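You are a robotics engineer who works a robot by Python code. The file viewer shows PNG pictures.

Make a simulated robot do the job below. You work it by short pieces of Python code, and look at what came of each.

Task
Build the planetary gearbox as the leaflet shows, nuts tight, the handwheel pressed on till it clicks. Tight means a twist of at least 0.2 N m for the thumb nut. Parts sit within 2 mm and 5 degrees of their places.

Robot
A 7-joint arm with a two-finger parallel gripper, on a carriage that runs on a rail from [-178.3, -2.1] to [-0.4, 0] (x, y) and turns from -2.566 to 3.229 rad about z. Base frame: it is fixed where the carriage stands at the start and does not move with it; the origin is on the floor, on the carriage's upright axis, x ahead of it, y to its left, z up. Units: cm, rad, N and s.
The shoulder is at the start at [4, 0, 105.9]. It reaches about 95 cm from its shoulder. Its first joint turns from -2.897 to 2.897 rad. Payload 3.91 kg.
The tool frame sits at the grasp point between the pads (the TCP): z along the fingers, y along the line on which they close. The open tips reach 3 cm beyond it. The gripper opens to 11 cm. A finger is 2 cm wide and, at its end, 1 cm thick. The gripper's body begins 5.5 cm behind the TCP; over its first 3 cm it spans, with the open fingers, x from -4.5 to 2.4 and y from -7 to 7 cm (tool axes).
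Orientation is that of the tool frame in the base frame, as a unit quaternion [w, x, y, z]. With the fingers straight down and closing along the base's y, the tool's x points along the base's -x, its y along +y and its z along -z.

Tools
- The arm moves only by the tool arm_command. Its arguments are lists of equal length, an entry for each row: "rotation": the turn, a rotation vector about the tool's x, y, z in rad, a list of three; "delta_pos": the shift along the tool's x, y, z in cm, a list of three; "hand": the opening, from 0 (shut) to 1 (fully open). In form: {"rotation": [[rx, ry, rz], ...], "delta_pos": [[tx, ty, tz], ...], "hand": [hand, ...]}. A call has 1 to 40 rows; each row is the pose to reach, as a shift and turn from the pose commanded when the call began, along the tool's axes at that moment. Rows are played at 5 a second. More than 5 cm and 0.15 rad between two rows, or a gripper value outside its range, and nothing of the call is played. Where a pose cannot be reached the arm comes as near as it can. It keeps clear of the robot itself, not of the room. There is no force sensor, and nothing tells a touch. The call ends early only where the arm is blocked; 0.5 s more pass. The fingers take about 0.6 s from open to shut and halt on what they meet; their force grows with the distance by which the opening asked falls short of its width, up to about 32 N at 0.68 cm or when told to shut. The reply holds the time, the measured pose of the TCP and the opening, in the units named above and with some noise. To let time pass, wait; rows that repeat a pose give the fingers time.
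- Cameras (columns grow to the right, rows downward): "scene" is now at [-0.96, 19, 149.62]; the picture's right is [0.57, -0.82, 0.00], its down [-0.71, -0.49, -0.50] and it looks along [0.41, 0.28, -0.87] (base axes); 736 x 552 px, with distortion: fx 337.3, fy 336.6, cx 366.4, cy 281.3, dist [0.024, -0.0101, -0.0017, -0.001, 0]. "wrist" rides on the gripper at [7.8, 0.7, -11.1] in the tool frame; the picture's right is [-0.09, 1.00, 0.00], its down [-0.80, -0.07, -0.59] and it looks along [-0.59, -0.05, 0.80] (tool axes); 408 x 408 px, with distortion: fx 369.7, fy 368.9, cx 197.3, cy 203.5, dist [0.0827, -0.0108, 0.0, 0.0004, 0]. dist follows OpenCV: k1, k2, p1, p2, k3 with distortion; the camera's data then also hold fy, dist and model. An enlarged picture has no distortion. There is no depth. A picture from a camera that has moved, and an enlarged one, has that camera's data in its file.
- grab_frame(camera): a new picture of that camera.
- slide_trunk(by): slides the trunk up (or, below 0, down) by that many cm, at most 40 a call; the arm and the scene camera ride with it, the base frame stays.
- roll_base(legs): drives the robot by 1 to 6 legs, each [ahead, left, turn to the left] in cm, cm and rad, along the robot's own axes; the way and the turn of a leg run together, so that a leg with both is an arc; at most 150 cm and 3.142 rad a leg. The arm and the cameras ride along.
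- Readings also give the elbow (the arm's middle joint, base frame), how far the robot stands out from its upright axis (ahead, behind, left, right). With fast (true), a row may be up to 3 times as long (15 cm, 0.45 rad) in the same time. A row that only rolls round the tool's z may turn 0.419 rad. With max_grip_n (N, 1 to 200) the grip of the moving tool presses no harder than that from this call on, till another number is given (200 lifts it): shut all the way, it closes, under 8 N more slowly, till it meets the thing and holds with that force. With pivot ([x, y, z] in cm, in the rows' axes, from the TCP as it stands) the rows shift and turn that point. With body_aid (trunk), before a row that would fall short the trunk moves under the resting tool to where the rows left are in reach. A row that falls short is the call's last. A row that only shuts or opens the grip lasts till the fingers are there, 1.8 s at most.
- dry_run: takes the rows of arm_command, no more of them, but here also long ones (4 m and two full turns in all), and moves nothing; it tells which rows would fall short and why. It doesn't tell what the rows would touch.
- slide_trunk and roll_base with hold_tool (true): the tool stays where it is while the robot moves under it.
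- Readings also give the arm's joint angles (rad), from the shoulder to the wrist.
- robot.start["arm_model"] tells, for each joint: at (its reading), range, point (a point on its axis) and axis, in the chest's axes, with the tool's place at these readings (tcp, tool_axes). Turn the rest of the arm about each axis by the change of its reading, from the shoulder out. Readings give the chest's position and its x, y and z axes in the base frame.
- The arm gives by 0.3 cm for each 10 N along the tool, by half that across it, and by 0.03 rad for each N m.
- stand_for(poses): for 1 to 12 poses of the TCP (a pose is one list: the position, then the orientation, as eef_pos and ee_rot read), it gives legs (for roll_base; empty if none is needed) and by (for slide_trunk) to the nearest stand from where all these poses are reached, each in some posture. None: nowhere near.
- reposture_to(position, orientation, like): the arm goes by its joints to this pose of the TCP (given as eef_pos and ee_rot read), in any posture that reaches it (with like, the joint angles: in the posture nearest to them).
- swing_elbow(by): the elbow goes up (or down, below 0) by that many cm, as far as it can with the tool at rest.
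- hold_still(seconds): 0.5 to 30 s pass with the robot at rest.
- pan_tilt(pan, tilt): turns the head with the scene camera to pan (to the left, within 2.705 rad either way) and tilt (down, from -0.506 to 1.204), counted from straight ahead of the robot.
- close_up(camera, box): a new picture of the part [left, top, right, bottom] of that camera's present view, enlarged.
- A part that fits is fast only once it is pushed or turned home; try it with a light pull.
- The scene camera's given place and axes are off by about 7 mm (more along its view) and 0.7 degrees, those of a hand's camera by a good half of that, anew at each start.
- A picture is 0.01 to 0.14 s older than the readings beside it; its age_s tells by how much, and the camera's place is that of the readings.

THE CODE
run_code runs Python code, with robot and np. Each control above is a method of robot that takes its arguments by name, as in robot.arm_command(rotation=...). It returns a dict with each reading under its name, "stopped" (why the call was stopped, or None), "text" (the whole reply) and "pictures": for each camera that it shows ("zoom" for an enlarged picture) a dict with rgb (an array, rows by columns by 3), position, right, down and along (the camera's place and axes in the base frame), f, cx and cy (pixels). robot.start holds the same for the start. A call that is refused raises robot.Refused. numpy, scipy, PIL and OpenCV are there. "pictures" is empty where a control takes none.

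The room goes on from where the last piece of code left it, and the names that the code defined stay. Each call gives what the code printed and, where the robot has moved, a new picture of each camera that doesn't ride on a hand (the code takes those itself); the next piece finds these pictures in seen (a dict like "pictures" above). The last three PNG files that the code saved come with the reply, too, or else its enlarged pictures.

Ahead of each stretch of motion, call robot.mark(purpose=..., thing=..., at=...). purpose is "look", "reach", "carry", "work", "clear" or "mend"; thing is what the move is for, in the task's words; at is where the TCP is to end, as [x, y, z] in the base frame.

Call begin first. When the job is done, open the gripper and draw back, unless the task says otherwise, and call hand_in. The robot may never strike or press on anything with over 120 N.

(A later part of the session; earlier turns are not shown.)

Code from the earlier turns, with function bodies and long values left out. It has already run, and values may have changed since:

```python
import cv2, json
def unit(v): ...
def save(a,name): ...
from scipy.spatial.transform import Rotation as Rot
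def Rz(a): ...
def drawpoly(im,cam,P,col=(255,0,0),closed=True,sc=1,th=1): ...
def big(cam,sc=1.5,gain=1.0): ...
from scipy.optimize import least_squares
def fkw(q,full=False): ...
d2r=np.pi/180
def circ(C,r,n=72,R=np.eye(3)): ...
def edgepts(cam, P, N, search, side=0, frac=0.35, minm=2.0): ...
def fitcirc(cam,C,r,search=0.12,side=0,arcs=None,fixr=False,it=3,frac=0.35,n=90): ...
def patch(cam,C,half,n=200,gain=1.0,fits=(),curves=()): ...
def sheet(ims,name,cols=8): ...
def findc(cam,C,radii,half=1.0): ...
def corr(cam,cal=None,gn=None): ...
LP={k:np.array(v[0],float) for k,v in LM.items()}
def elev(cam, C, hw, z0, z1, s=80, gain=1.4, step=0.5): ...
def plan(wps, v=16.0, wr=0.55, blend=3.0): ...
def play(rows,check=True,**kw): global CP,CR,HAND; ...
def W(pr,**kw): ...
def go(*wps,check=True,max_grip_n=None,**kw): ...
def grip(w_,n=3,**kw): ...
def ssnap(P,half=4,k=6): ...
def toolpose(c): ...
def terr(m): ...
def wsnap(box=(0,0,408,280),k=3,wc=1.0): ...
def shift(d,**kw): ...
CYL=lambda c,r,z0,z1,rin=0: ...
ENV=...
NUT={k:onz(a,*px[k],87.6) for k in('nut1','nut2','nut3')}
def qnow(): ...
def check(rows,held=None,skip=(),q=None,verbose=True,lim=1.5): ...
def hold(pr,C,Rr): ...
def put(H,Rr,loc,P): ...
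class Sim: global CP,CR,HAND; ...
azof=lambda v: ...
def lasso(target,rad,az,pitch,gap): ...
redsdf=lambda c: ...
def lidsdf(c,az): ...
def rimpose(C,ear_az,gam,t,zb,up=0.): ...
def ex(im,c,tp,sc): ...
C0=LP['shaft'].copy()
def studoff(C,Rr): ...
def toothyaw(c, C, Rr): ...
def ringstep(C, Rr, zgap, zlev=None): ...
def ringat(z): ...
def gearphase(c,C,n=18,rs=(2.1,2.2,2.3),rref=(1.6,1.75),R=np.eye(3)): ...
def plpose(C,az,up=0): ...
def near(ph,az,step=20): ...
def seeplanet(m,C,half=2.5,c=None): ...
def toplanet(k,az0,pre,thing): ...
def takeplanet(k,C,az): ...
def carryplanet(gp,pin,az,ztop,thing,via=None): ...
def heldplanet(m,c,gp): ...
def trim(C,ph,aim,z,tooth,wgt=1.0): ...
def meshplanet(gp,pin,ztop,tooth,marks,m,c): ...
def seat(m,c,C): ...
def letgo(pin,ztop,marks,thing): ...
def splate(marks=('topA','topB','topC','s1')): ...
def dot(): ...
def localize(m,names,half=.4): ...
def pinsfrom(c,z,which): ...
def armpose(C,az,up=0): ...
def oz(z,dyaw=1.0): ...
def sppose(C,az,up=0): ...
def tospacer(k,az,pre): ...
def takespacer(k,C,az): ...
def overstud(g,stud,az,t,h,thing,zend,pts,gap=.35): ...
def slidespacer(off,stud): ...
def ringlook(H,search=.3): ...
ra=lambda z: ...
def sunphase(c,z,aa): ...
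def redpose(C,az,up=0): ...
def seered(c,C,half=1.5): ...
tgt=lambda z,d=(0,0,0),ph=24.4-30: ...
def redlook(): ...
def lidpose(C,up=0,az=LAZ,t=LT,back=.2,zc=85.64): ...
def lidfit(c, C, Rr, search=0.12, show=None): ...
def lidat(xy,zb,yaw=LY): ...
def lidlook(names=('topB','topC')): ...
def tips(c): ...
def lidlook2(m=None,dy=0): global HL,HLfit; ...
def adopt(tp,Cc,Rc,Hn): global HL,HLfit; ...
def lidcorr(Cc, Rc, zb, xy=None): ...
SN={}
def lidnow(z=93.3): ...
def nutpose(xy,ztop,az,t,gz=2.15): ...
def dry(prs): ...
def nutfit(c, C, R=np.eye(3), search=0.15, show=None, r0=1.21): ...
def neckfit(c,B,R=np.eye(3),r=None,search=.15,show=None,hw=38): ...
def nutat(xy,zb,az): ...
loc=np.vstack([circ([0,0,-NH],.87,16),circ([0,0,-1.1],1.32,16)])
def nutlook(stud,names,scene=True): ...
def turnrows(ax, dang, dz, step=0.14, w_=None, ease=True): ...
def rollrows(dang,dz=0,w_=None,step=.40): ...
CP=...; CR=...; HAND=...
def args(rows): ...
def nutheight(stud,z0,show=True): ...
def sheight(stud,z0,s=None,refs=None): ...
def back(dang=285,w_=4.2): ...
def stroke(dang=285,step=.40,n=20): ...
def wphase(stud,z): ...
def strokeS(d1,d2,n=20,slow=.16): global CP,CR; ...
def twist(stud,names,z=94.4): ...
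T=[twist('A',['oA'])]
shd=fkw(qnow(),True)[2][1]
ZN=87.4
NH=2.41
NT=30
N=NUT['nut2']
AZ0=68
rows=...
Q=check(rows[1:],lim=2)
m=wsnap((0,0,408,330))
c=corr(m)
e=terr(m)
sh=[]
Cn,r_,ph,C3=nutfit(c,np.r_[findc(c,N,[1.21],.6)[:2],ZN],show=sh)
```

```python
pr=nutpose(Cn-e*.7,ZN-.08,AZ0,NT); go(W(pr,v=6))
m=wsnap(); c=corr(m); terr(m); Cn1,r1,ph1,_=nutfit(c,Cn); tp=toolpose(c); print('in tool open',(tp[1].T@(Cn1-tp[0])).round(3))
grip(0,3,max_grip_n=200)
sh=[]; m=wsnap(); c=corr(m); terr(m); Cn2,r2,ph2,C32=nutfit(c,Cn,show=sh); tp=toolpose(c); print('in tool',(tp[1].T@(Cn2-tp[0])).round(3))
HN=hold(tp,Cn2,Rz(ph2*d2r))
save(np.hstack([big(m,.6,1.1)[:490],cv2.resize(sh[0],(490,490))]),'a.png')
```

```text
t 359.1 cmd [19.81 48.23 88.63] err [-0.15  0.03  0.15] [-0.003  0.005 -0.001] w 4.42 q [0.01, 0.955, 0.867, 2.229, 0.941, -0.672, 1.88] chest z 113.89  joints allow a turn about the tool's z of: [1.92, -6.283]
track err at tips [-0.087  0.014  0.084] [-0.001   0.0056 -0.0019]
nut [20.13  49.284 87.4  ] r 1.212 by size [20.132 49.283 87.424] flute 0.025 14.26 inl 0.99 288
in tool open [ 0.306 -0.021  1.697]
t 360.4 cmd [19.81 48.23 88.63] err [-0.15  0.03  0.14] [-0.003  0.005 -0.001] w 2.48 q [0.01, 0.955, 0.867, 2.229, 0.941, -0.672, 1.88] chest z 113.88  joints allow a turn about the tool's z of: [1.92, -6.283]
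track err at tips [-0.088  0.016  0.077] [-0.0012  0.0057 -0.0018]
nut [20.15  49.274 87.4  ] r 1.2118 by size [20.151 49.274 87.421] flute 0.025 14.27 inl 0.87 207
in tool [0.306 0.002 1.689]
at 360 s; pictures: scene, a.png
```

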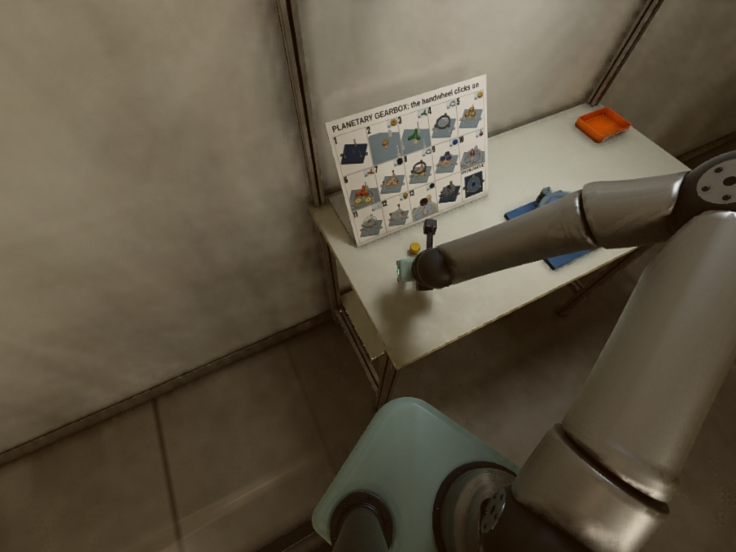

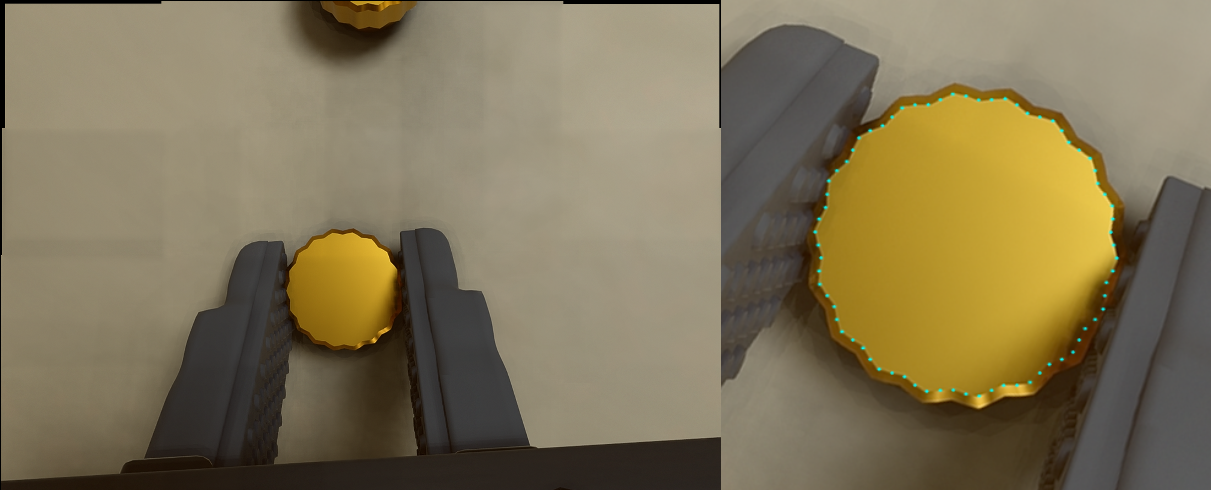

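```python
ENV.pop('nut2')
def nutat(xy,zb,az): return put(HN,Rz((ph2+az-AZ0)*d2r),(0,0,-NH),np.r_[xy[0],xy[1],zb])
tB=LP['topB']; NHELD=HN[0]+loc@HN[1].T; AZB=30.7+62
robot.mark(purpose='carry',thing='thumb nut',at=nutat(tB,92.4,AZB)[0].tolist())
rows=plan([shift((0,0,4),v=12,b=3),W(nutat((42,46),96.3,76),b=8),W(nutat((65,41.6),96.8,88),b=2),W(nutat(tB,95.3,AZB),b=1),W(nutat(tB,93.4,AZB),v=3.5)],v=20); Q=check(rows[1:],NHELD,lim=2); print(Q[-1].round(2)); play(rows)
m,c,tp,Cn=nutlook('B',['oB','pin','oC','oA'])
```

```text
18 rows; stretch 72.07 ikerr 0.00 q6 -1.2 -0.27 q5 1.05 2.23 | held-studB 0.67@17, fingers-studB 1.06@17, held-lid 1.47@17, held-ring2 1.97@17
[ 0.45  1.48  1.35  0.7   2.23 -1.18 -0.97]
t 364.6 cmd [69.4  39.97 97.12] err [-0.03 -0.16  0.09] [-0.003 -0.001 -0.005] w 2.48 q [0.45, 1.459, 1.311, 0.723, 2.264, -1.166, -0.962] chest z 113.87  joints allow a turn about the tool's z of: [4.014, -2.094]
localized on ['oB', 'pin', 'oC'] [-0.078  0.031  0.021 -0.002 -0.001 -0.001] res 1.2
track err at tips [-0.064 -0.052  0.014] [-0.0045 -0.0015 -0.0069]
nut [69.281 41.03  95.825] r 1.2148 by size [69.285 41.03  95.883] flute 0.025 19.98 inl 1.0 208
in tool [0.308 0.003 1.69 ] held [0.306 0.002 1.689] top-stud [-0.067 -0.045  2.866]
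at 365 s; pictures: scene, a.png
```

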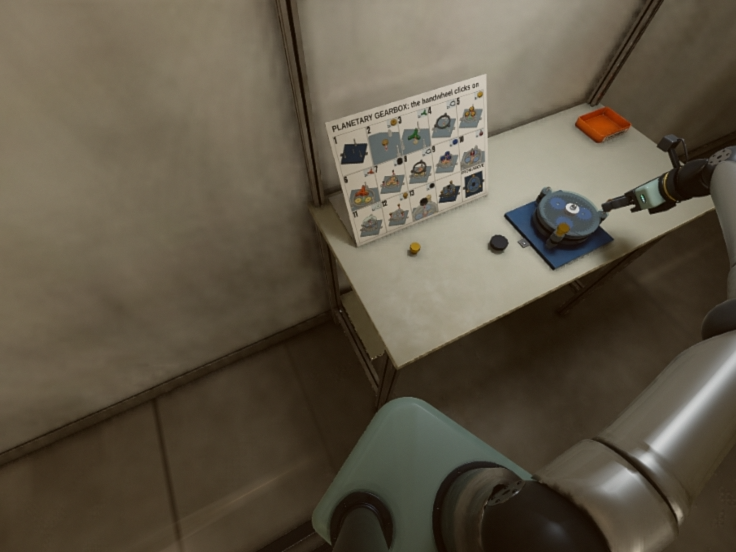

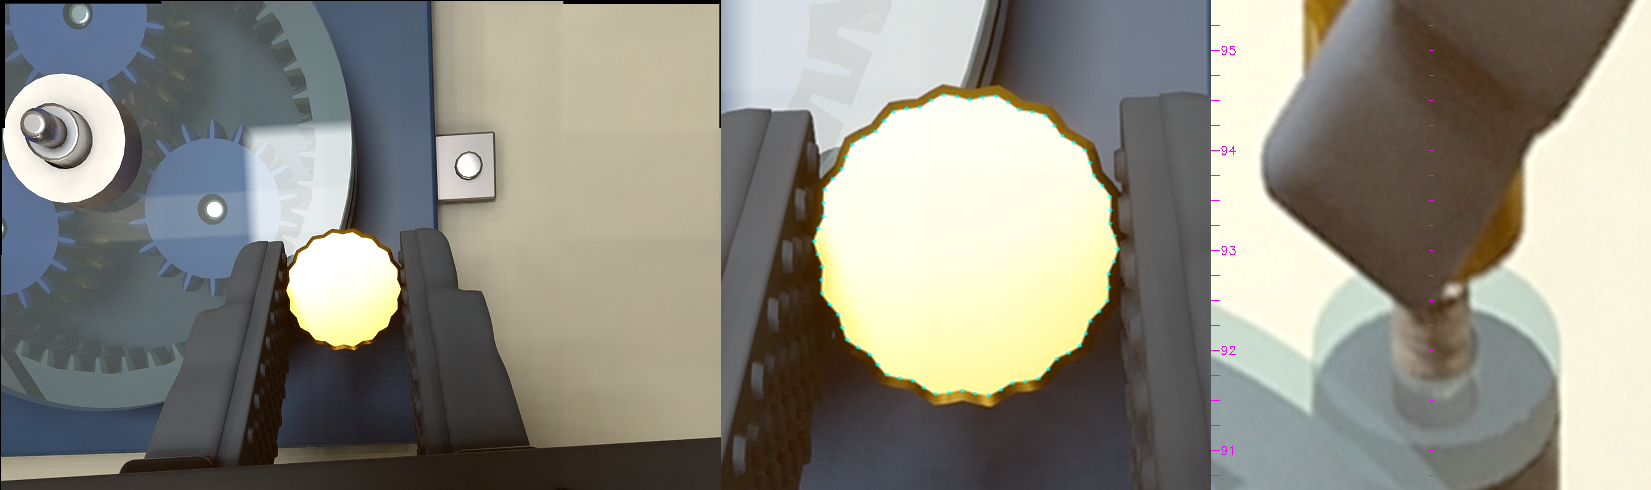

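```python
d=np.array([.06,.04,0]); go(shift(d+[0,0,-.3],v=1.8,b=.05),shift(d+[0,0,-1.05],v=1.3))
m,c,tp,Cn=nutlook('B',['oB','oC','oA'])
```

```text
t 365.5 cmd [69.46 40.01 96.07] err [ 0.02 -0.    0.2 ] [-0.003 -0.001 -0.005] w 2.48 q [0.447, 1.475, 1.307, 0.714, 2.26, -1.157, -0.97] chest z 113.87  joints allow a turn about the tool's z of: [4.014, -2.094]
localized on ['oB'] [-0.042  0.008  0.012  0.     0.001  0.   ] res 0.1
track err at tips [-0.069 -0.032  0.107] [-0.0025 -0.0014 -0.0035]
nut [69.338 41.084 94.868] r 1.2144 by size [69.341 41.084 94.92 ] flute 0.025 0.11 inl 1.0 208
in tool [0.304 0.003 1.688] held [0.306 0.002 1.689] top-stud [-0.01   0.008  1.908]
at 366 s; pictures: scene, a.png
```

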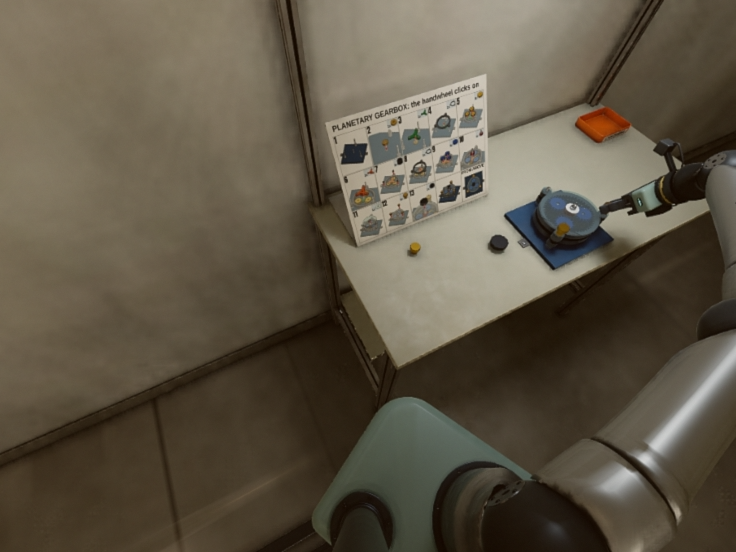

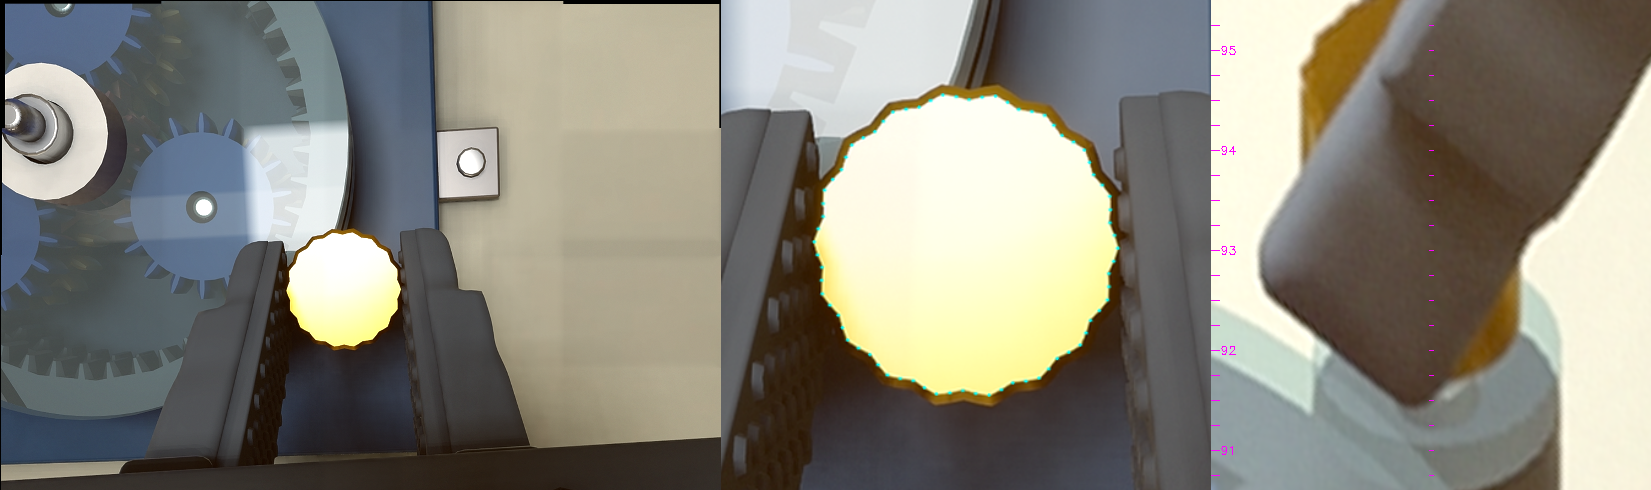

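```python
AX=CP+CR@HN[0]; print(AX.round(3))
robot.mark(purpose='work',thing='thumb nut',at=CP.tolist())
r1=plan([shift([0,0,-.17],v=1)])
with Sim():
    CP=r1[-1][0]; r2=turnrows(AX,-127,-.07,step=.145)
Q=check(r1+r2,skip=('studB',)); print(Q[-1].round(2)); play(r1+r2)
m,c,tp,Cn=nutlook('B',['oB','oC','oA','topC'])
```

```text
[69.408 41.115 94.76 ]
Traceback (most recent call last):
  File "code14", line 21, in ik
    s=least_squares(f,np.clip(q0,RNG[:,0]+1e-3,RNG[:,1]-1e-3),bounds=(RNG[:,0],RNG[:,1]))
  File "code14", line 20, in f
    pp,RR=fkw(q); return np.r_[pp-p,20*Rot.from_matrix(RR@R.T).as_rotvec(),wreg*(q-qref)]
          ~~~^^^
  File "code14", line 15, in fkw
    p,Rt,pts,axs=fk(q,True)
                 ~~^^^^^^^^
  File "code11", line 6, in fk
    pts.append(R@PT[i]+t); axs.append(R@AX[i])
                                      ~^~~~~~
ValueError: matmul: Input operand 1 does not have enough dimensions (has 0, gufunc core with signature (n?,k),(k,m?)->(n?,m?) requires 1)
at 366 s; pictures: none, as the robot has not moved
```

```python
am=robot.start['arm_model']
AX=np.array([unit(np.array(a)) for a in am['axis']]); print(fkw(qnow())[0].round(2),CP.round(2))
NAX=CP+CR@HN[0]
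Q=check(r1+r2,skip=('studB',)); print(Q[-1].round(2)); play(r1+r2)
m,c,tp,Cn=nutlook('B',['oB','oC','oA','topC'])
```

```text
[69.37 39.89 96.17] [69.46 40.01 96.07]
18 rows; stretch 72.56 ikerr 0.00 q6 -1.24 -0.65 q5 1.99 2.26 | fingers-lid 0.75@17, fingers-ring2 1.25@17
[-0.02  1.29  0.48  0.65  2.11 -1.24  1.61]
t 369.5 cmd [68.49 41.74 95.83] err [-0.01 -0.12  0.28] [-0.005  0.    -0.005] w 2.48 q [-0.021, 1.286, 0.49, 0.654, 2.101, -1.248, 1.611] chest z 113.87  joints allow a turn about the tool's z of: [1.396, -4.538]
no landmark seen
track err at tips [-0.013 -0.055  0.165] [-0.0024 -0.0001 -0.0065]
nut [69.385 41.068 94.684] r 1.2133 by size [69.384 41.066 94.724] flute 0.025 1.1 inl 1.0 207
in tool [0.296 0.004 1.684] held [0.306 0.002 1.689] top-stud [ 0.037 -0.007  1.725]
at 369 s; pictures: scene, a.png
```

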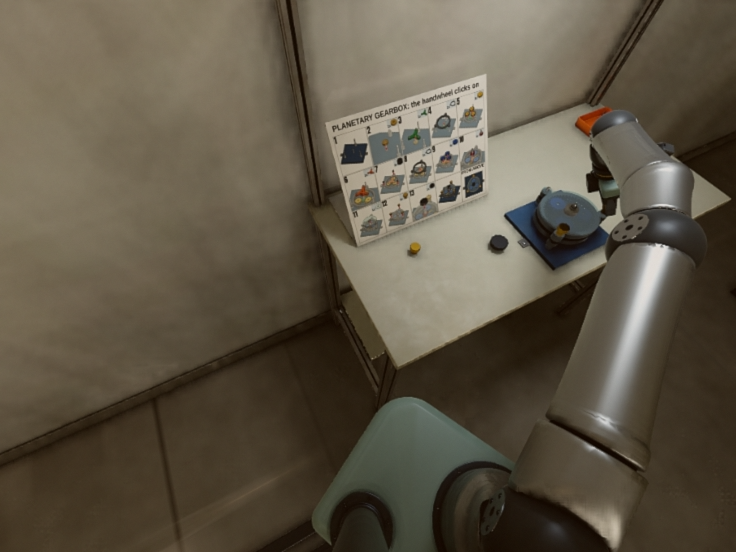

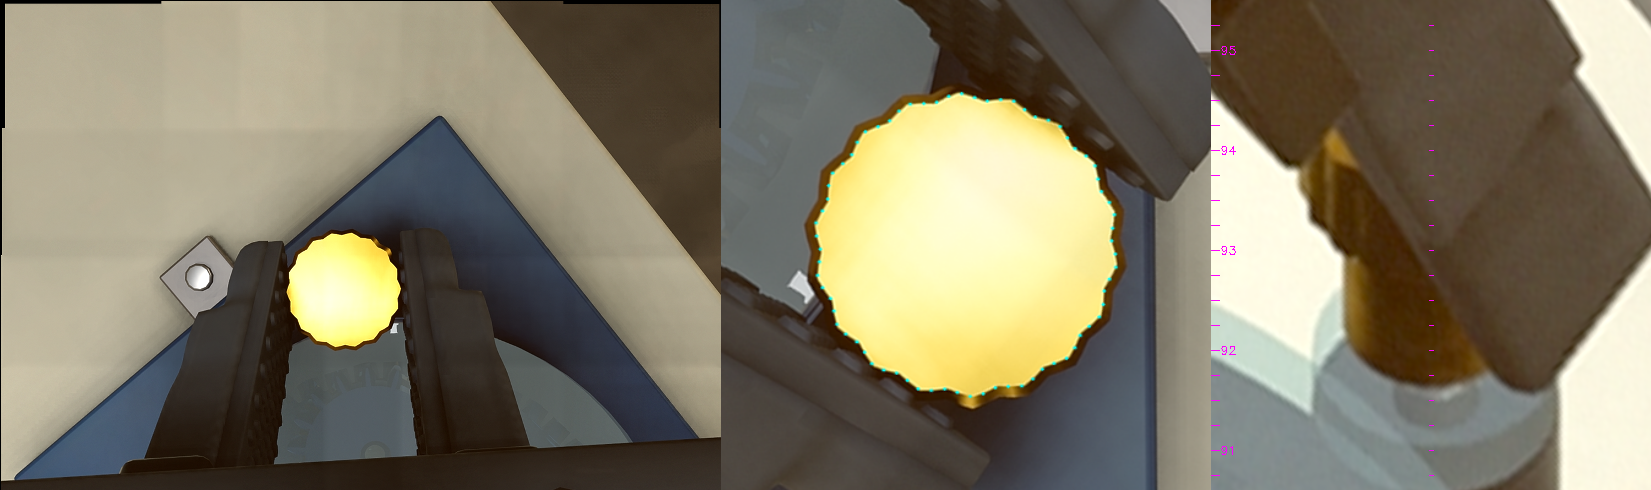

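```python
def gapof(stud,zg,arc=(-55,15),show=None):
    t_=LP['top'+stud]; s=ssnap(t_,2.5); cs=corr(s); o=cs['position']; a0=azof(o-t_); h=unit((t_-o)*[1,1,0]); out=[]
    for z_,r_,sr,arcs in ((zg,.885,.16,[(a0+arc[0],a0+arc[1])]),(92.0,1.25,.1,[(a0-45,a0+5)])):
        a=np.linspace(*arcs[0],30)*d2r; N_=np.c_[np.cos(a),np.sin(a),0*a]; C_=np.r_[t_[:2],z_]
        v,ok=None,None; d=edgepts(cs,C_+r_*N_,N_,sr,0,minm=.6); sh_=np.nanmedian(d/(N_@-h)); out.append(z_-sh_*(o[2]-z_)/((t_-o)@h-r_))
    if show is not None: show.append(elev(cs,t_,1.6,90.2,93.6,s=110,gain=1.8,step=.1))
    print('neck z %.3f ear z %.3f gap %.3f'%(out[0],out[1],out[0]-out[1])); return out[0]-out[1]
def cyc(dback,dfwd,lift=.015,n=20,stepf=.145):
    global CP,CR,HAND
    with Sim():
        HAND=4.2; rows=[(CP,CR,4.2)]; r_=turnrows(NAX,dback,lift,step=.148); rows+=r_; CP,CR=r_[-1][:2]; HAND=0; rows+=[(CP,CR,0)]*2
        if dfwd: rows+=turnrows(NAX,-dfwd,-dfwd/360*.125,step=stepf)
    return play(rows,max_grip_n=n)
def inhand(stud,z):
    m=wsnap((110,90,290,240),3); c=corr(m); tp=toolpose(c); er=Rot.from_matrix(tp[1]@CR.T).as_rotvec(); Cn,r_,ph,C3=nutfit(c,np.r_[LP['top'+stud][:2],z],search=.2); az=azof(tp[1][:,1])+90
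    print('  az %.2f lag %.4f phase %.2f in hand %.2f'%(az%360,er[2],ph,(ph-az)%20),'in tool',(tp[1].T@(Cn-tp[0])).round(2)); return ph,az,er[2]
sh=[]; g=gapof('B',92.34,show=sh); T=[inhand('B',94.73)]
NAX=NAX+[-.02,0,0]
for i in range(2):
    cyc(130,130,lift=.08 if i==0 else .015); g=gapof('B',92+g-.045,show=sh); T.append(inhand('B',94.41+g)); print('turned beyond the hand',((T[-2][0]-130-T[-1][0]+10)%20-10).round(2))
sheet(sh,'a.png')
```

```text
neck z 92.342 ear z 92.060 gap 0.282
nut [69.383 41.066 94.73 ] r 1.2095 by size [69.384 41.066 94.724] flute 0.025 12.68 inl 1.0 206
  az 325.22 lag -0.0065 phase 12.68 in hand 7.46 in tool [0.32 0.01 1.64]
t 378.7 cmd [68.49 41.74 95.87] err [ 0.02 -0.15  0.19] [-0.005 -0.002 -0.003] w 2.52 q [-0.03, 1.278, 0.457, 0.663, 2.129, -1.234, 1.609] chest z 113.87  joints allow a turn about the tool's z of: [1.396, -4.538]
neck z 92.295 ear z 92.052 gap 0.243
nut [69.339 41.112 94.653] r 1.2161 by size [69.336 41.108 94.725] flute 0.025 2.77 inl 1.0 213
  az 325.47 lag -0.0021 phase 2.77 in hand 17.30 in tool [0.24 0.   1.68]
turned beyond the hand -0.09
t 387.6 cmd [68.49 41.74 95.84] err [-0.05 -0.04  0.08] [0.003 0.005 0.001] w 2.52 q [-0.024, 1.281, 0.468, 0.661, 2.128, -1.232, 1.606] chest z 113.81  joints allow a turn about the tool's z of: [1.396, -4.538]
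neck z 92.238 ear z 92.047 gap 0.192
nut [69.349 41.126 94.602] r 1.2167 by size [69.347 41.121 94.681] flute 0.025 12.18 inl 1.0 212
  az 325.55 lag -0.0008 phase 12.18 in hand 6.63 in tool [0.32 0.   1.64]
turned beyond the hand 0.59
at 388 s; pictures: scene, a.png
```

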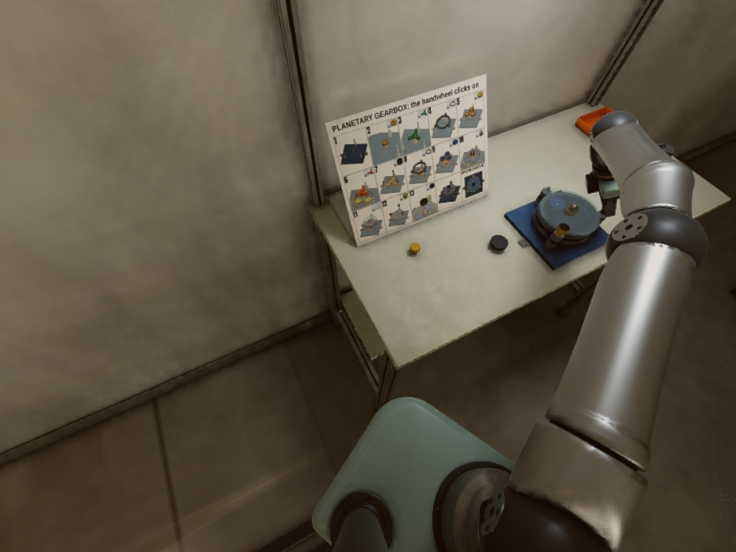

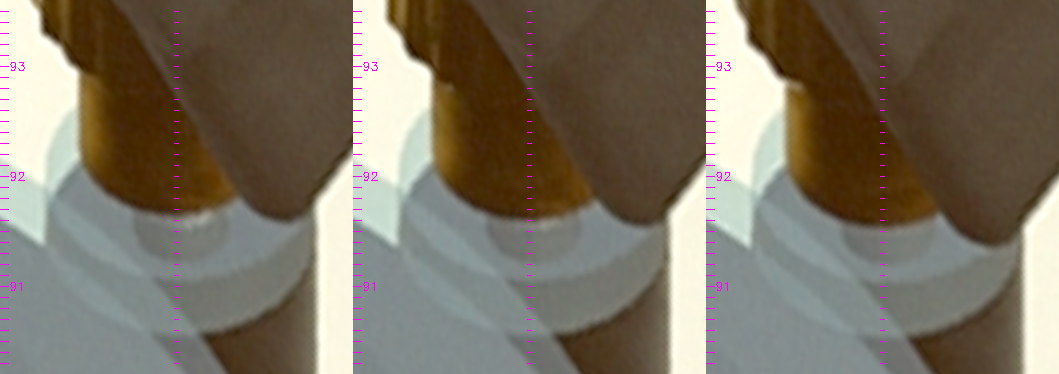

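```python
sh=[]; TOT=387
for i in range(5):
    cyc(130,130); TOT+=130; g=gapof('B',92.04+g-.045,show=sh); T.append(inhand('B',94.47+g)); dv=((T[-2][0]-130-T[-1][0]+10)%20-10); print(TOT,'turned beyond the hand',dv.round(2))
    if abs(dv)>2.5 or T[-1][2]>.007: break
sheet(sh,'a.png')
```

```text
t 396.6 cmd [68.49 41.74 95.81] err [-0.01 -0.07  0.1 ] [0.    0.003 0.   ] w 2.53 q [-0.026, 1.281, 0.457, 0.66, 2.138, -1.23, 1.602] chest z 113.73  joints allow a turn about the tool's z of: [1.396, -4.538]
neck z 92.207 ear z 92.069 gap 0.138
nut [69.337 41.129 94.608] r 1.2114 by size [69.336 41.128 94.625] flute 0.025 2.34 inl 1.0 216
  az 325.62 lag 0.0003 phase 2.34 in hand 16.73 in tool [0.29 0.01 1.6 ]
517 turned beyond the hand -0.16
t 405.6 cmd [68.49 41.74 95.78] err [-0.01 -0.07  0.12] [-0.002 -0.    -0.002] w 2.52 q [-0.026, 1.279, 0.459, 0.665, 2.129, -1.229, 1.609] chest z 113.72  joints allow a turn about the tool's z of: [1.396, -4.538]
neck z 92.169 ear z 92.073 gap 0.096
nut [69.346 41.131 94.566] r 1.2127 by size [69.345 41.129 94.598] flute 0.025 14.23 inl 1.0 213
  az 325.51 lag -0.0014 phase 14.23 in hand 8.71 in tool [0.26 0.   1.64]
647 turned beyond the hand -1.88
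t 414.6 cmd [68.49 41.74 95.75] err [-0.03 -0.11  0.15] [0.001 0.003 0.001] w 2.52 q [-0.026, 1.283, 0.463, 0.658, 2.133, -1.234, 1.604] chest z 113.69  joints allow a turn about the tool's z of: [1.396, -4.538]
neck z 92.099 ear z 92.053 gap 0.045
nut [69.389 41.113 94.515] r 1.2191 by size [69.385 41.107 94.623] flute 0.025 4.36 inl 1.0 211
  az 325.54 lag -0.0009 phase 4.36 in hand 18.82 in tool [0.32 0.   1.69]
777 turned beyond the hand -0.14
t 423.8 cmd [68.49 41.74 95.72] err [ 0.04 -0.08  0.18] [-0.001 -0.003 -0.002] w 2.52 q [-0.031, 1.283, 0.449, 0.661, 2.138, -1.227, 1.611] chest z 113.95  joints allow a turn about the tool's z of: [1.396, -4.538]
neck z 92.066 ear z 92.052 gap 0.015
nut [69.409 41.137 94.485] r 1.2169 by size [69.406 41.133 94.567] flute 0.025 12.78 inl 1.0 212
  az 325.31 lag -0.0051 phase 12.78 in hand 7.48 in tool [0.25 0.   1.67]
907 turned beyond the hand 1.58
t 432.9 cmd [68.49 41.74 95.69] err [-0.01 -0.05  0.18] [-0.004 -0.002  0.004] w 2.53 q [-0.031, 1.281, 0.445, 0.663, 2.14, -1.225, 1.606] chest z 113.94  joints allow a turn about the tool's z of: [1.396, -4.538]
neck z 92.023 ear z 92.039 gap -0.016
nut [69.389 41.088 94.454] r 1.2186 by size [69.385 41.084 94.557] flute 0.025 2.63 inl 1.0 215
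  az 325.63 lag 0.0005 phase 2.63 in hand 17.00 in tool [0.28 0.   1.72]
1037 turned beyond the hand 0.15
at 433 s; pictures: scene, a.png
```

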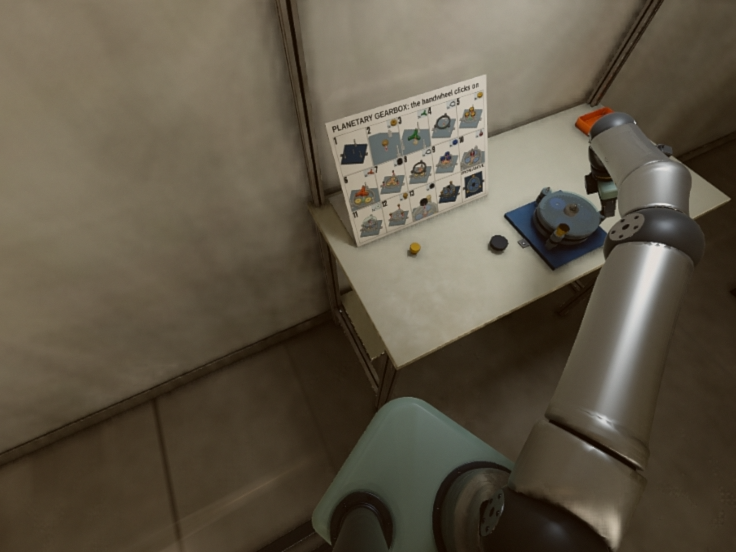

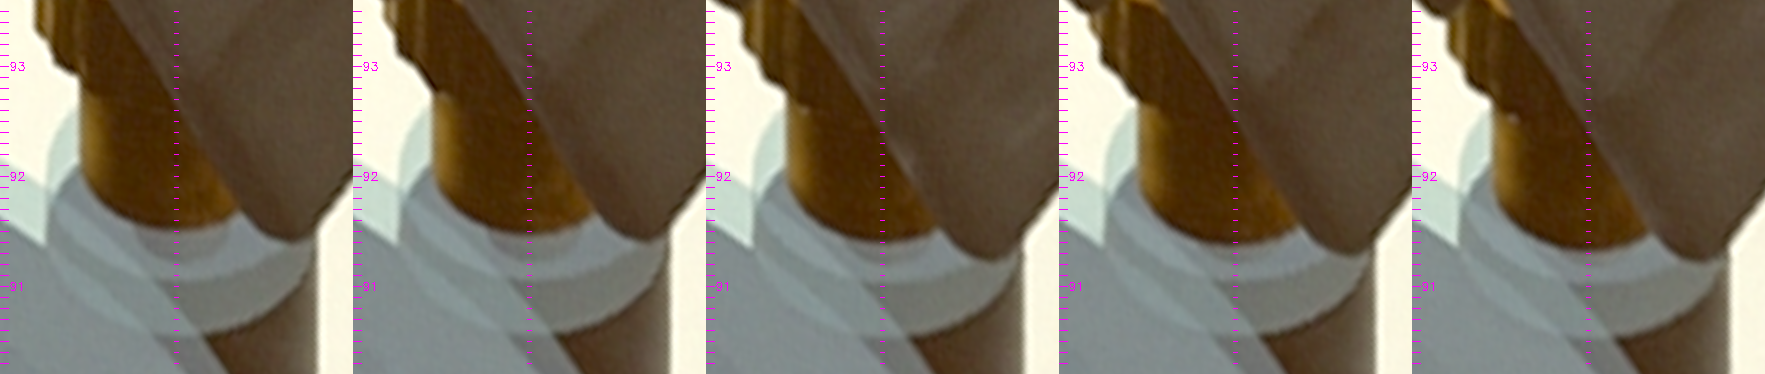

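```python
dot()
def tighten(stud,room,first):
    done=first; T=[inhand(stud,94.42)]; 
    while done<room-8:
        st=min(25,room-done); stuck=False
        if len(T)>1 and slip>2: st=min(13,st)
        play(turnrows(NAX,-st,-.003,step=.12,ease=False)); done+=st; T.append(inhand(stud,94.42))
        slip=((T[-1][0]-T[-1][1])-(T[-2][0]-T[-2][1])+2)%20-2; print(done,'step',st,'slip %.2f'%slip)
        if st<=13 and slip>st-3: print('stands'); return True
    return False
cyc(130,0,n=200); T0=inhand('B',94.43)
play(turnrows(NAX,-50,-.017,step=.145)); 
T1=inhand('B',94.43); print('slip',((T1[0]-T1[1])-(T0[0]-T0[1])+2)%20-2)
```

```text
t 437.9 cmd [69.49 40.03 95.7 ] err [-0.04 -0.03  0.16] [0.001 0.003 0.005] w 2.52 q [0.415, 1.496, 1.321, 0.635, 2.274, -1.211, -1.065] chest z 113.93  joints allow a turn about the tool's z of: [4.189, -1.92]
nut [69.335 41.16  94.43 ] r 1.2179 by size [69.342 41.161 94.524] flute 0.025 2.63 inl 1.0 214
  az 95.77 lag 0.0031 phase 2.63 in hand 6.86 in tool [ 0.27 -0.    1.74]
t 439.9 cmd [68.62 40.34 95.69] err [ 0.12 -0.    0.11] [ 0.005 -0.001  0.008] w 2.51 q [0.461, 1.197, 0.908, 1.175, 2.103, -0.656, 0.23] chest z 113.84  joints allow a turn about the tool's z of: [3.142, -3.316]
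nut [69.366 41.088 94.43 ] r 1.2137 by size [69.368 41.086 94.474] flute 0.025 17.56 inl 1.0 213
  az 45.96 lag 0.0064 phase 17.56 in hand 11.59 in tool [0.22 0.   1.66]
slip 4.736445602343224
at 440 s; pictures: scene, a.png
```

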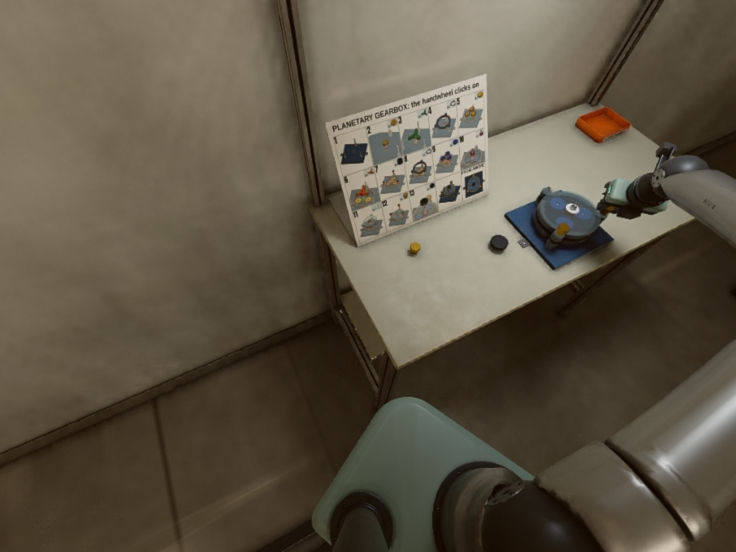

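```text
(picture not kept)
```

```python
dot()
def finish(stud,T1,room,steps=(16,13,13,13)):
    done=0
    for st in steps:
        if done+st>room: break
        play(turnrows(NAX,-st,0,step=.09,ease=False)); done+=st; T2=inhand(stud,94.42); tn=(T1[0]-T2[0]+2)%20-2; print('step',st,'nut turned %.2f'%tn); T1=T2
        if tn<2.0: print('stands'); break
    return T1
T1=finish('B',T1,78)
```

```text
t 441.0 cmd [68.44 40.58 95.69] err [0.15 0.04 0.14] [ 0.002 -0.006  0.008] w 2.51 q [0.351, 1.117, 0.733, 1.206, 2.042, -0.627, 0.658] chest z 113.86  joints allow a turn about the tool's z of: [2.793, -3.665]
nut [69.351 41.101 94.42 ] r 1.2171 by size [69.354 41.096 94.504] flute 0.025 5.64 inl 1.0 210
  az 30.06 lag 0.0081 phase 5.64 in hand 15.58 in tool [0.18 0.   1.68]
step 16 nut turned 11.91
t 441.9 cmd [68.34 40.81 95.69] err [0.08 0.11 0.1 ] [-0.    -0.006  0.008] w 2.53 q [0.257, 1.087, 0.62, 1.19, 2.018, -0.67, 0.955] chest z 113.85  joints allow a turn about the tool's z of: [2.443, -4.014]
nut [69.378 41.178 94.42 ] r 1.2123 by size [69.378 41.176 94.447] flute 0.025 17.02 inl 1.0 218
  az 16.97 lag 0.0065 phase 17.02 in hand 0.05 in tool [0.24 0.   1.64]
step 13 nut turned 8.62
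t 442.7 cmd [68.3  41.05 95.69] err [-0.01 -0.06  0.21] [-0.002 -0.004  0.006] w 2.54 q [0.169, 1.093, 0.543, 1.129, 2.028, -0.77, 1.187] chest z 113.85  joints allow a turn about the tool's z of: [2.094, -4.189]
nut [69.386 41.117 94.42 ] r 1.216 by size [69.386 41.113 94.491] flute 0.025 15.2 inl 1.0 216
  az 3.99 lag 0.0068 phase 15.20 in hand 11.21 in tool [0.26 0.   1.7 ]
step 13 nut turned 1.82
stands
at 443 s; pictures: scene, a.png
```

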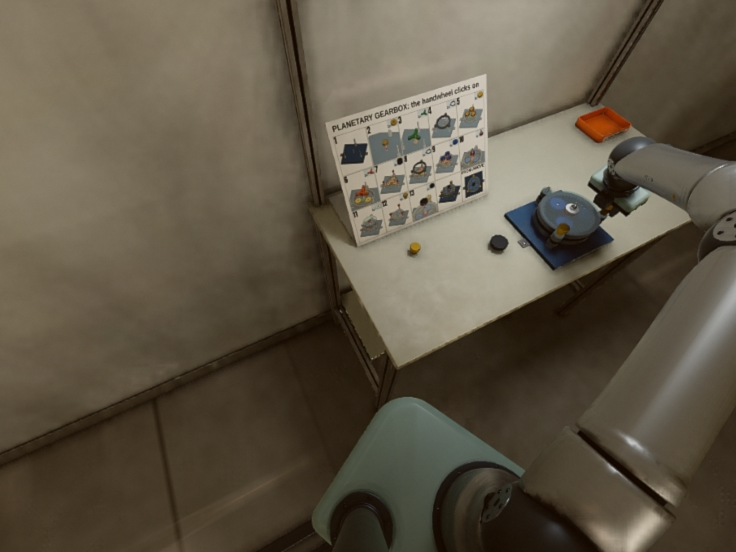

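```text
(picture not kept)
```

```python
dot()
qa=qnow(); robot.mark(purpose='clear',thing='thumb nut',at=(CP+[0,0,3]).tolist())
grip(4.4,1); T2=inhand('B',94.42); print('spring back',T1[2]-T2[2],(qnow()-qa).round(3))
```

```text
t 443.3 cmd [68.3  41.05 95.69] err [-0.02 -0.05  0.2 ] [-0.    -0.004 -0.002] w 4.41 q [0.166, 1.094, 0.539, 1.126, 2.03, -0.775, 1.196] chest z 113.85  joints allow a turn about the tool's z of: [2.094, -4.189]
nut [69.393 41.11  94.42 ] r 1.2166 by size [69.393 41.105 94.498] flute 0.025 15.37 inl 1.0 288
  az 3.44 lag -0.0027 phase 15.37 in hand 11.92 in tool [0.28 0.01 1.7 ]
spring back 0.009495944598735068 [-0.003  0.001 -0.004 -0.003  0.002 -0.005  0.009]
at 443 s; pictures: scene, a.png
```

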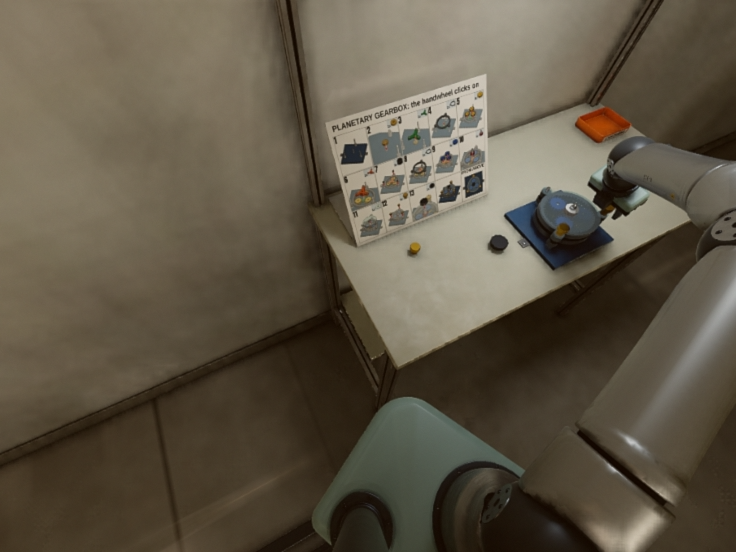

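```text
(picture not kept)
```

```python
DONE='AB'; ENV['nutB']=CYL(LP['topB'],1.32,92,94.42)
N=NUT['nut1']; AZ0=68
robot.mark(purpose='reach',thing='thumb nut',at=nutpose(N,ZN,AZ0,NT)[0].tolist())
rows=plan([shift((0,0,4),v=10,b=2),W(nutpose((45,49),98,38,NT),b=8),W(nutpose(N,ZN+6.5,AZ0,NT),b=2.5),W(nutpose(N,ZN+3,AZ0,NT),v=8)],v=20,wr=.7); Q=check(rows[1:],lim=2); print(Q[-1].round(2))
play(rows)
m=wsnap((0,0,408,330)); c=corr(m); e=terr(m); sh=[]; Cn,r_,ph,C3=nutfit(c,np.r_[findc(c,N,[1.21],.6)[:2],ZN],show=sh)
save(np.hstack([big(m,.6,1.1)[:560],cv2.resize(sh[0],(560,560))]),'a.png')
```

```text
17 rows; stretch 66.70 ikerr 0.00 q6 -0.81 -0.39 q5 1.23 2.06 | fingers-nut1 1.53@16, fingers-nutB 1.57@0
[-0.14  0.84  0.7   2.01  1.23 -0.45  1.66]
t 447.2 cmd [23.36 54.36 91.71] err [ 0.   -0.13  0.1 ] [0.004 0.001 0.003] w 4.41 q [-0.159, 0.826, 0.674, 2.021, 1.21, -0.422, 1.691] chest z 113.88  joints allow a turn about the tool's z of: [2.094, -6.283]
track err at tips [-0.007 -0.101  0.083] [0.0045 0.0014 0.0015]
nut [23.701 55.349 87.4  ] r 1.2147 by size [23.705 55.347 87.468] flute 0.025 13.99 inl 0.98 288
at 447 s; pictures: scene, a.png
```

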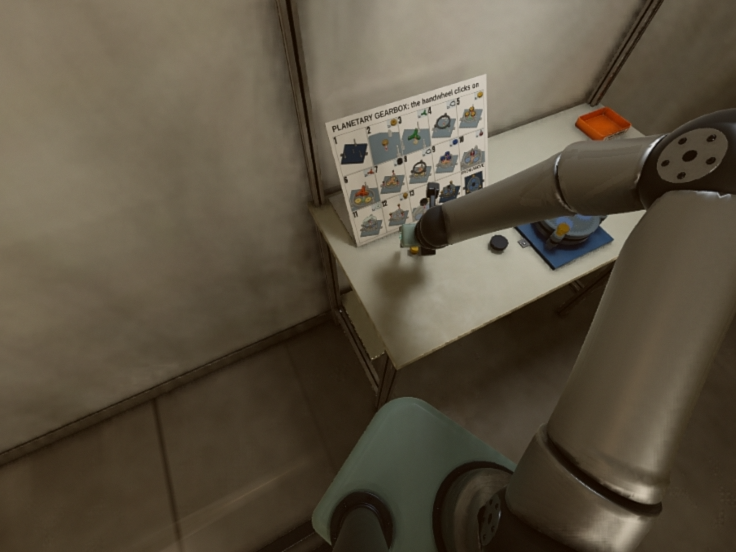

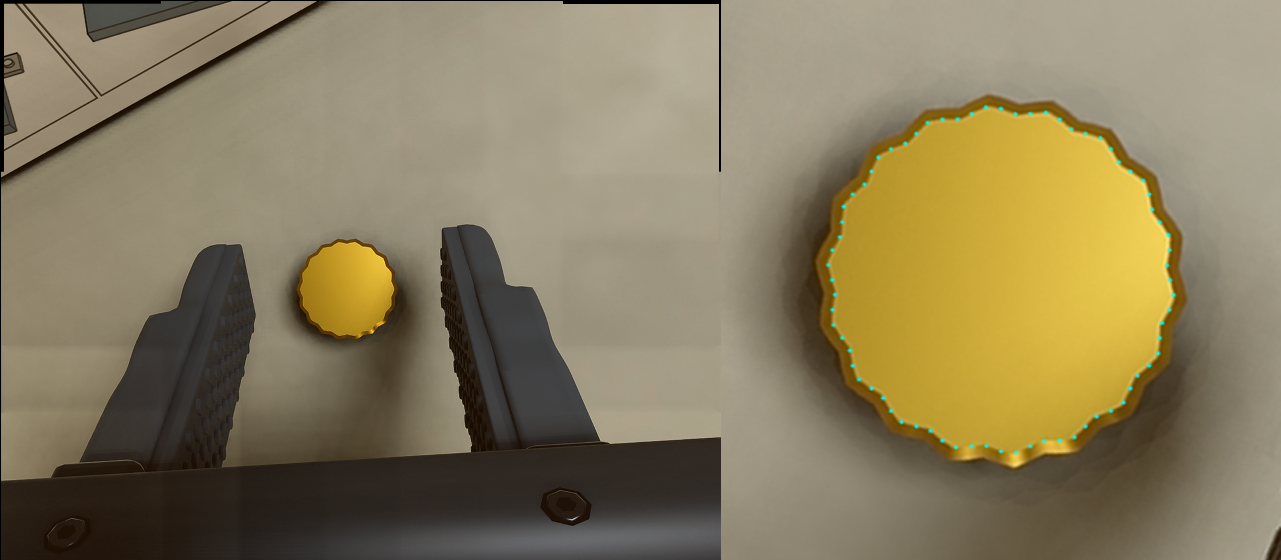

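```python
pr=nutpose(Cn-e*.7,ZN-.05,AZ0,NT); go(W(pr,v=6))
m=wsnap((100,90,300,250)); c=corr(m); Cn1,r1_,ph1,_=nutfit(c,Cn); tp=toolpose(c); print('in tool open',(tp[1].T@(Cn1-tp[0])).round(3))
grip(0,2,max_grip_n=200)
sh=[]; m=wsnap(); c=corr(m); terr(m); Cn2,r2_,ph2,C32=nutfit(c,Cn,show=sh); tp=toolpose(c); print('in tool',(tp[1].T@(Cn2-tp[0])).round(3))
HN=hold(tp,Cn2,Rz(ph2*d2r)); tC=LP['topC']
im=big(m,.6,1.1)
for az,col in ((101,(255,0,255)),(90,(0,255,255))):
    p_,R_=nutat(tC,93.4,az)
    for P in [circ(LP['oC'],.22),circ(LP['pin'],.22),circ(np.r_[C0[:2],92],7.3,120),circ(np.r_[C0[:2],91.5],5.95,120),np.array([[52.1,35,86.35]])]:
        drawpoly(im,c,tp[0]+((P-p_)@R_)@tp[1].T,col,sc=.6)
save(im,'a.png')
```

```text
t 448.3 cmd [23.3  54.42 88.66] err [ 0.01 -0.12  0.26] [0.004 0.001 0.003] w 4.41 q [-0.154, 0.911, 0.679, 2.005, 1.089, -0.466, 1.77] chest z 113.88  joints allow a turn about the tool's z of: [2.094, -6.283]
nut [23.74  55.411 87.4  ] r 1.2148 by size [23.744 55.409 87.458] flute 0.025 14.0 inl 0.98 288
in tool open [ 0.255 -0.007  1.773]
t 449.0 cmd [23.3  54.42 88.66] err [0.09 0.05 0.14] [0.004 0.001 0.003] w 2.52 q [-0.155, 0.913, 0.679, 2.004, 1.091, -0.466, 1.77] chest z 113.88  joints allow a turn about the tool's z of: [2.094, -6.283]
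track err at tips [0.097 0.036 0.095] [ 0.0056 -0.0005  0.0009]
nut [23.794 55.422 87.4  ] r 1.211 by size [23.795 55.422 87.412] flute 0.025 14.06 inl 0.87 216
in tool [0.229 0.003 1.696]
at 449 s; pictures: scene, a.png
```

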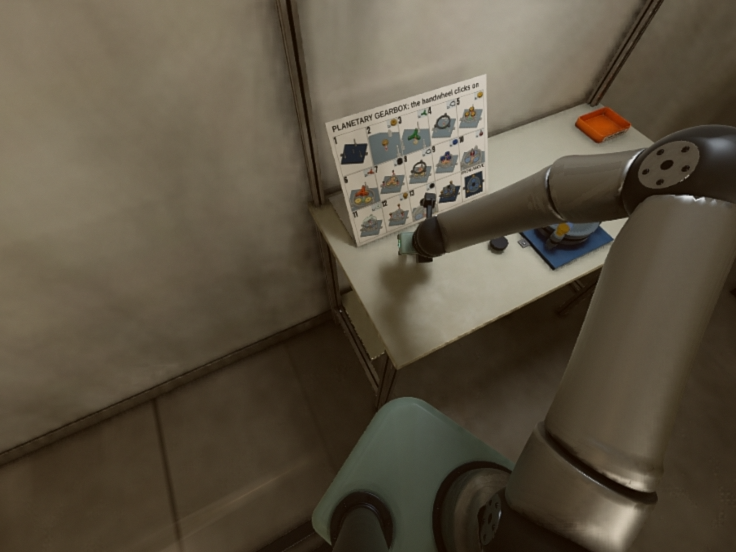

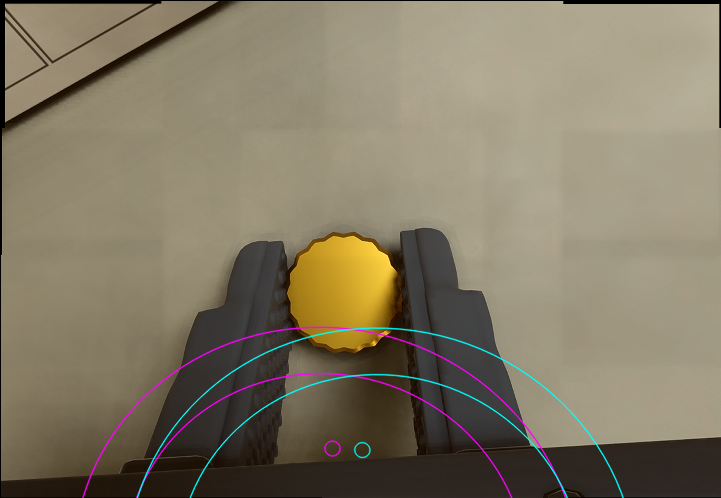

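```python
ENV.pop('nut1'); NHELD=HN[0]+loc@HN[1].T; AZC=41.3+59
robot.mark(purpose='carry',thing='thumb nut',at=nutat(tC,92.4,AZC)[0].tolist())
rows=plan([shift((0,-.3,4),v=12,b=3),W(nutat((44,54),95.3,82),b=8),W(nutat(tC-[.6,.4,0],95.4,AZC-2),b=1.3),W(nutat(tC,93.4,AZC),v=3.5)],v=20); Q=check(rows[1:],NHELD,lim=2); print(Q[-1].round(2)); play(rows)
m,c,tp,Cn=nutlook('C',['oC'])
```

```text
16 rows; stretch 72.79 ikerr 0.00 q6 -1.18 -0.29 q5 1.24 2.24 | held-studC 0.66@15, fingers-studC 1.09@15, held-lid 1.47@15, held-ring2 1.97@15
[ 0.21  1.48  1.33  0.62  2.24 -1.18 -0.96]
t 452.9 cmd [62.23 52.4  97.16] err [-0.   -0.03  0.27] [-0.002  0.004 -0.003] w 2.52 q [0.218, 1.47, 1.306, 0.627, 2.274, -1.171, -0.955] chest z 113.85  joints allow a turn about the tool's z of: [4.014, -2.094]
no landmark seen
track err at tips [-0.036 -0.024  0.116] [-0.0016  0.0031 -0.003 ]
nut [62.01  53.413 95.926] r 1.2145 by size [62.013 53.414 95.98 ] flute 0.025 19.96 inl 1.0 214
in tool [0.23  0.004 1.697] held [0.229 0.003 1.696] top-stud [-0.033 -0.021  2.963]
at 453 s; pictures: scene, a.png
```

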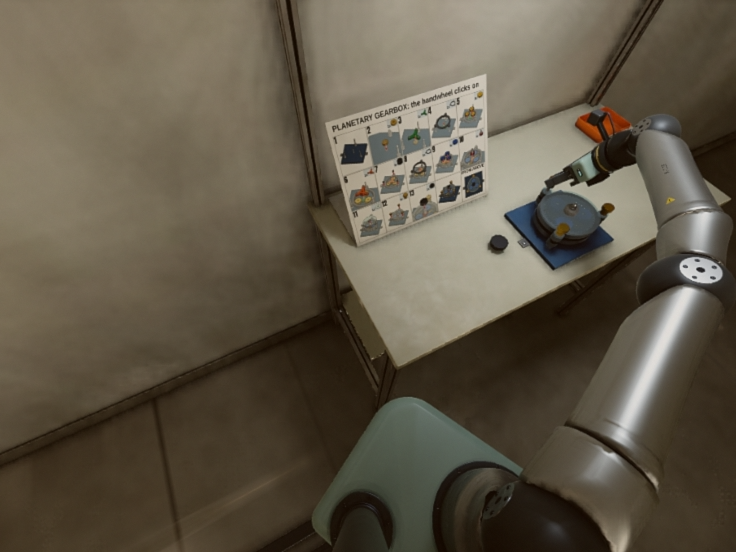

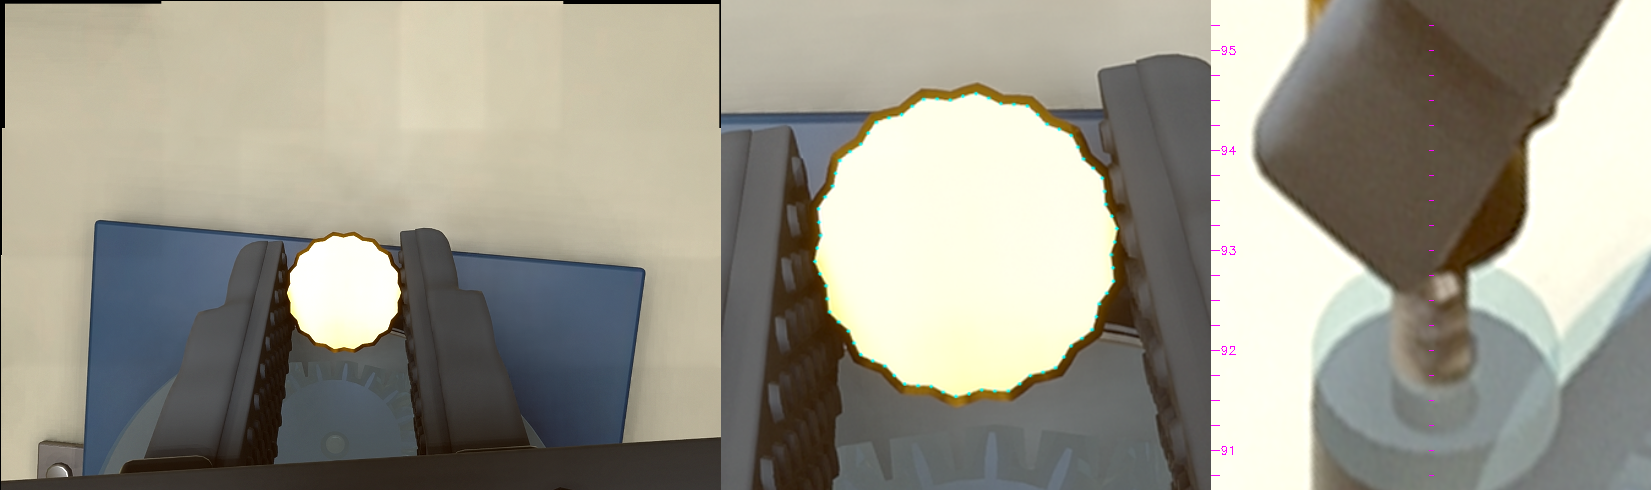

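```python
def dimpin(c,k,show):
    P_=LP[k]; a=np.linspace(0,2*np.pi,60,endpoint=False); N_=np.c_[np.cos(a),np.sin(a),0*a]; C_=findc(c,P_,[.22,.30],.25)
    for it in range(2):
        d=edgepts(c,C_+.225*N_,N_,.045,0,minm=.2); k_=np.isfinite(d); s=least_squares(lambda x:np.c_[N_[:,:2],a*0+1][k_]@x-d[k_],np.zeros(3),loss='cauchy',f_scale=.01); C_=C_+np.r_[s.x[:2],0]
    print('pin off',(C_-P_).round(3),'r',(.225+s.x[2]).round(3),k_.sum()); show.append(patch(c,P_,.8,400,2.5,curves=[circ(C_,.225,20)])); return C_-P_
sh=[]; dp=dimpin(c,'oC',sh); print('nut-stud',(Cn-tC-dp)[:2].round(3)); sheet(sh,'a.png')
```

```text
pin off [ 0.288 -0.143  0.   ] r 0.226 60
nut-stud [-0.321  0.123]
at 453 s; pictures: a.png
```

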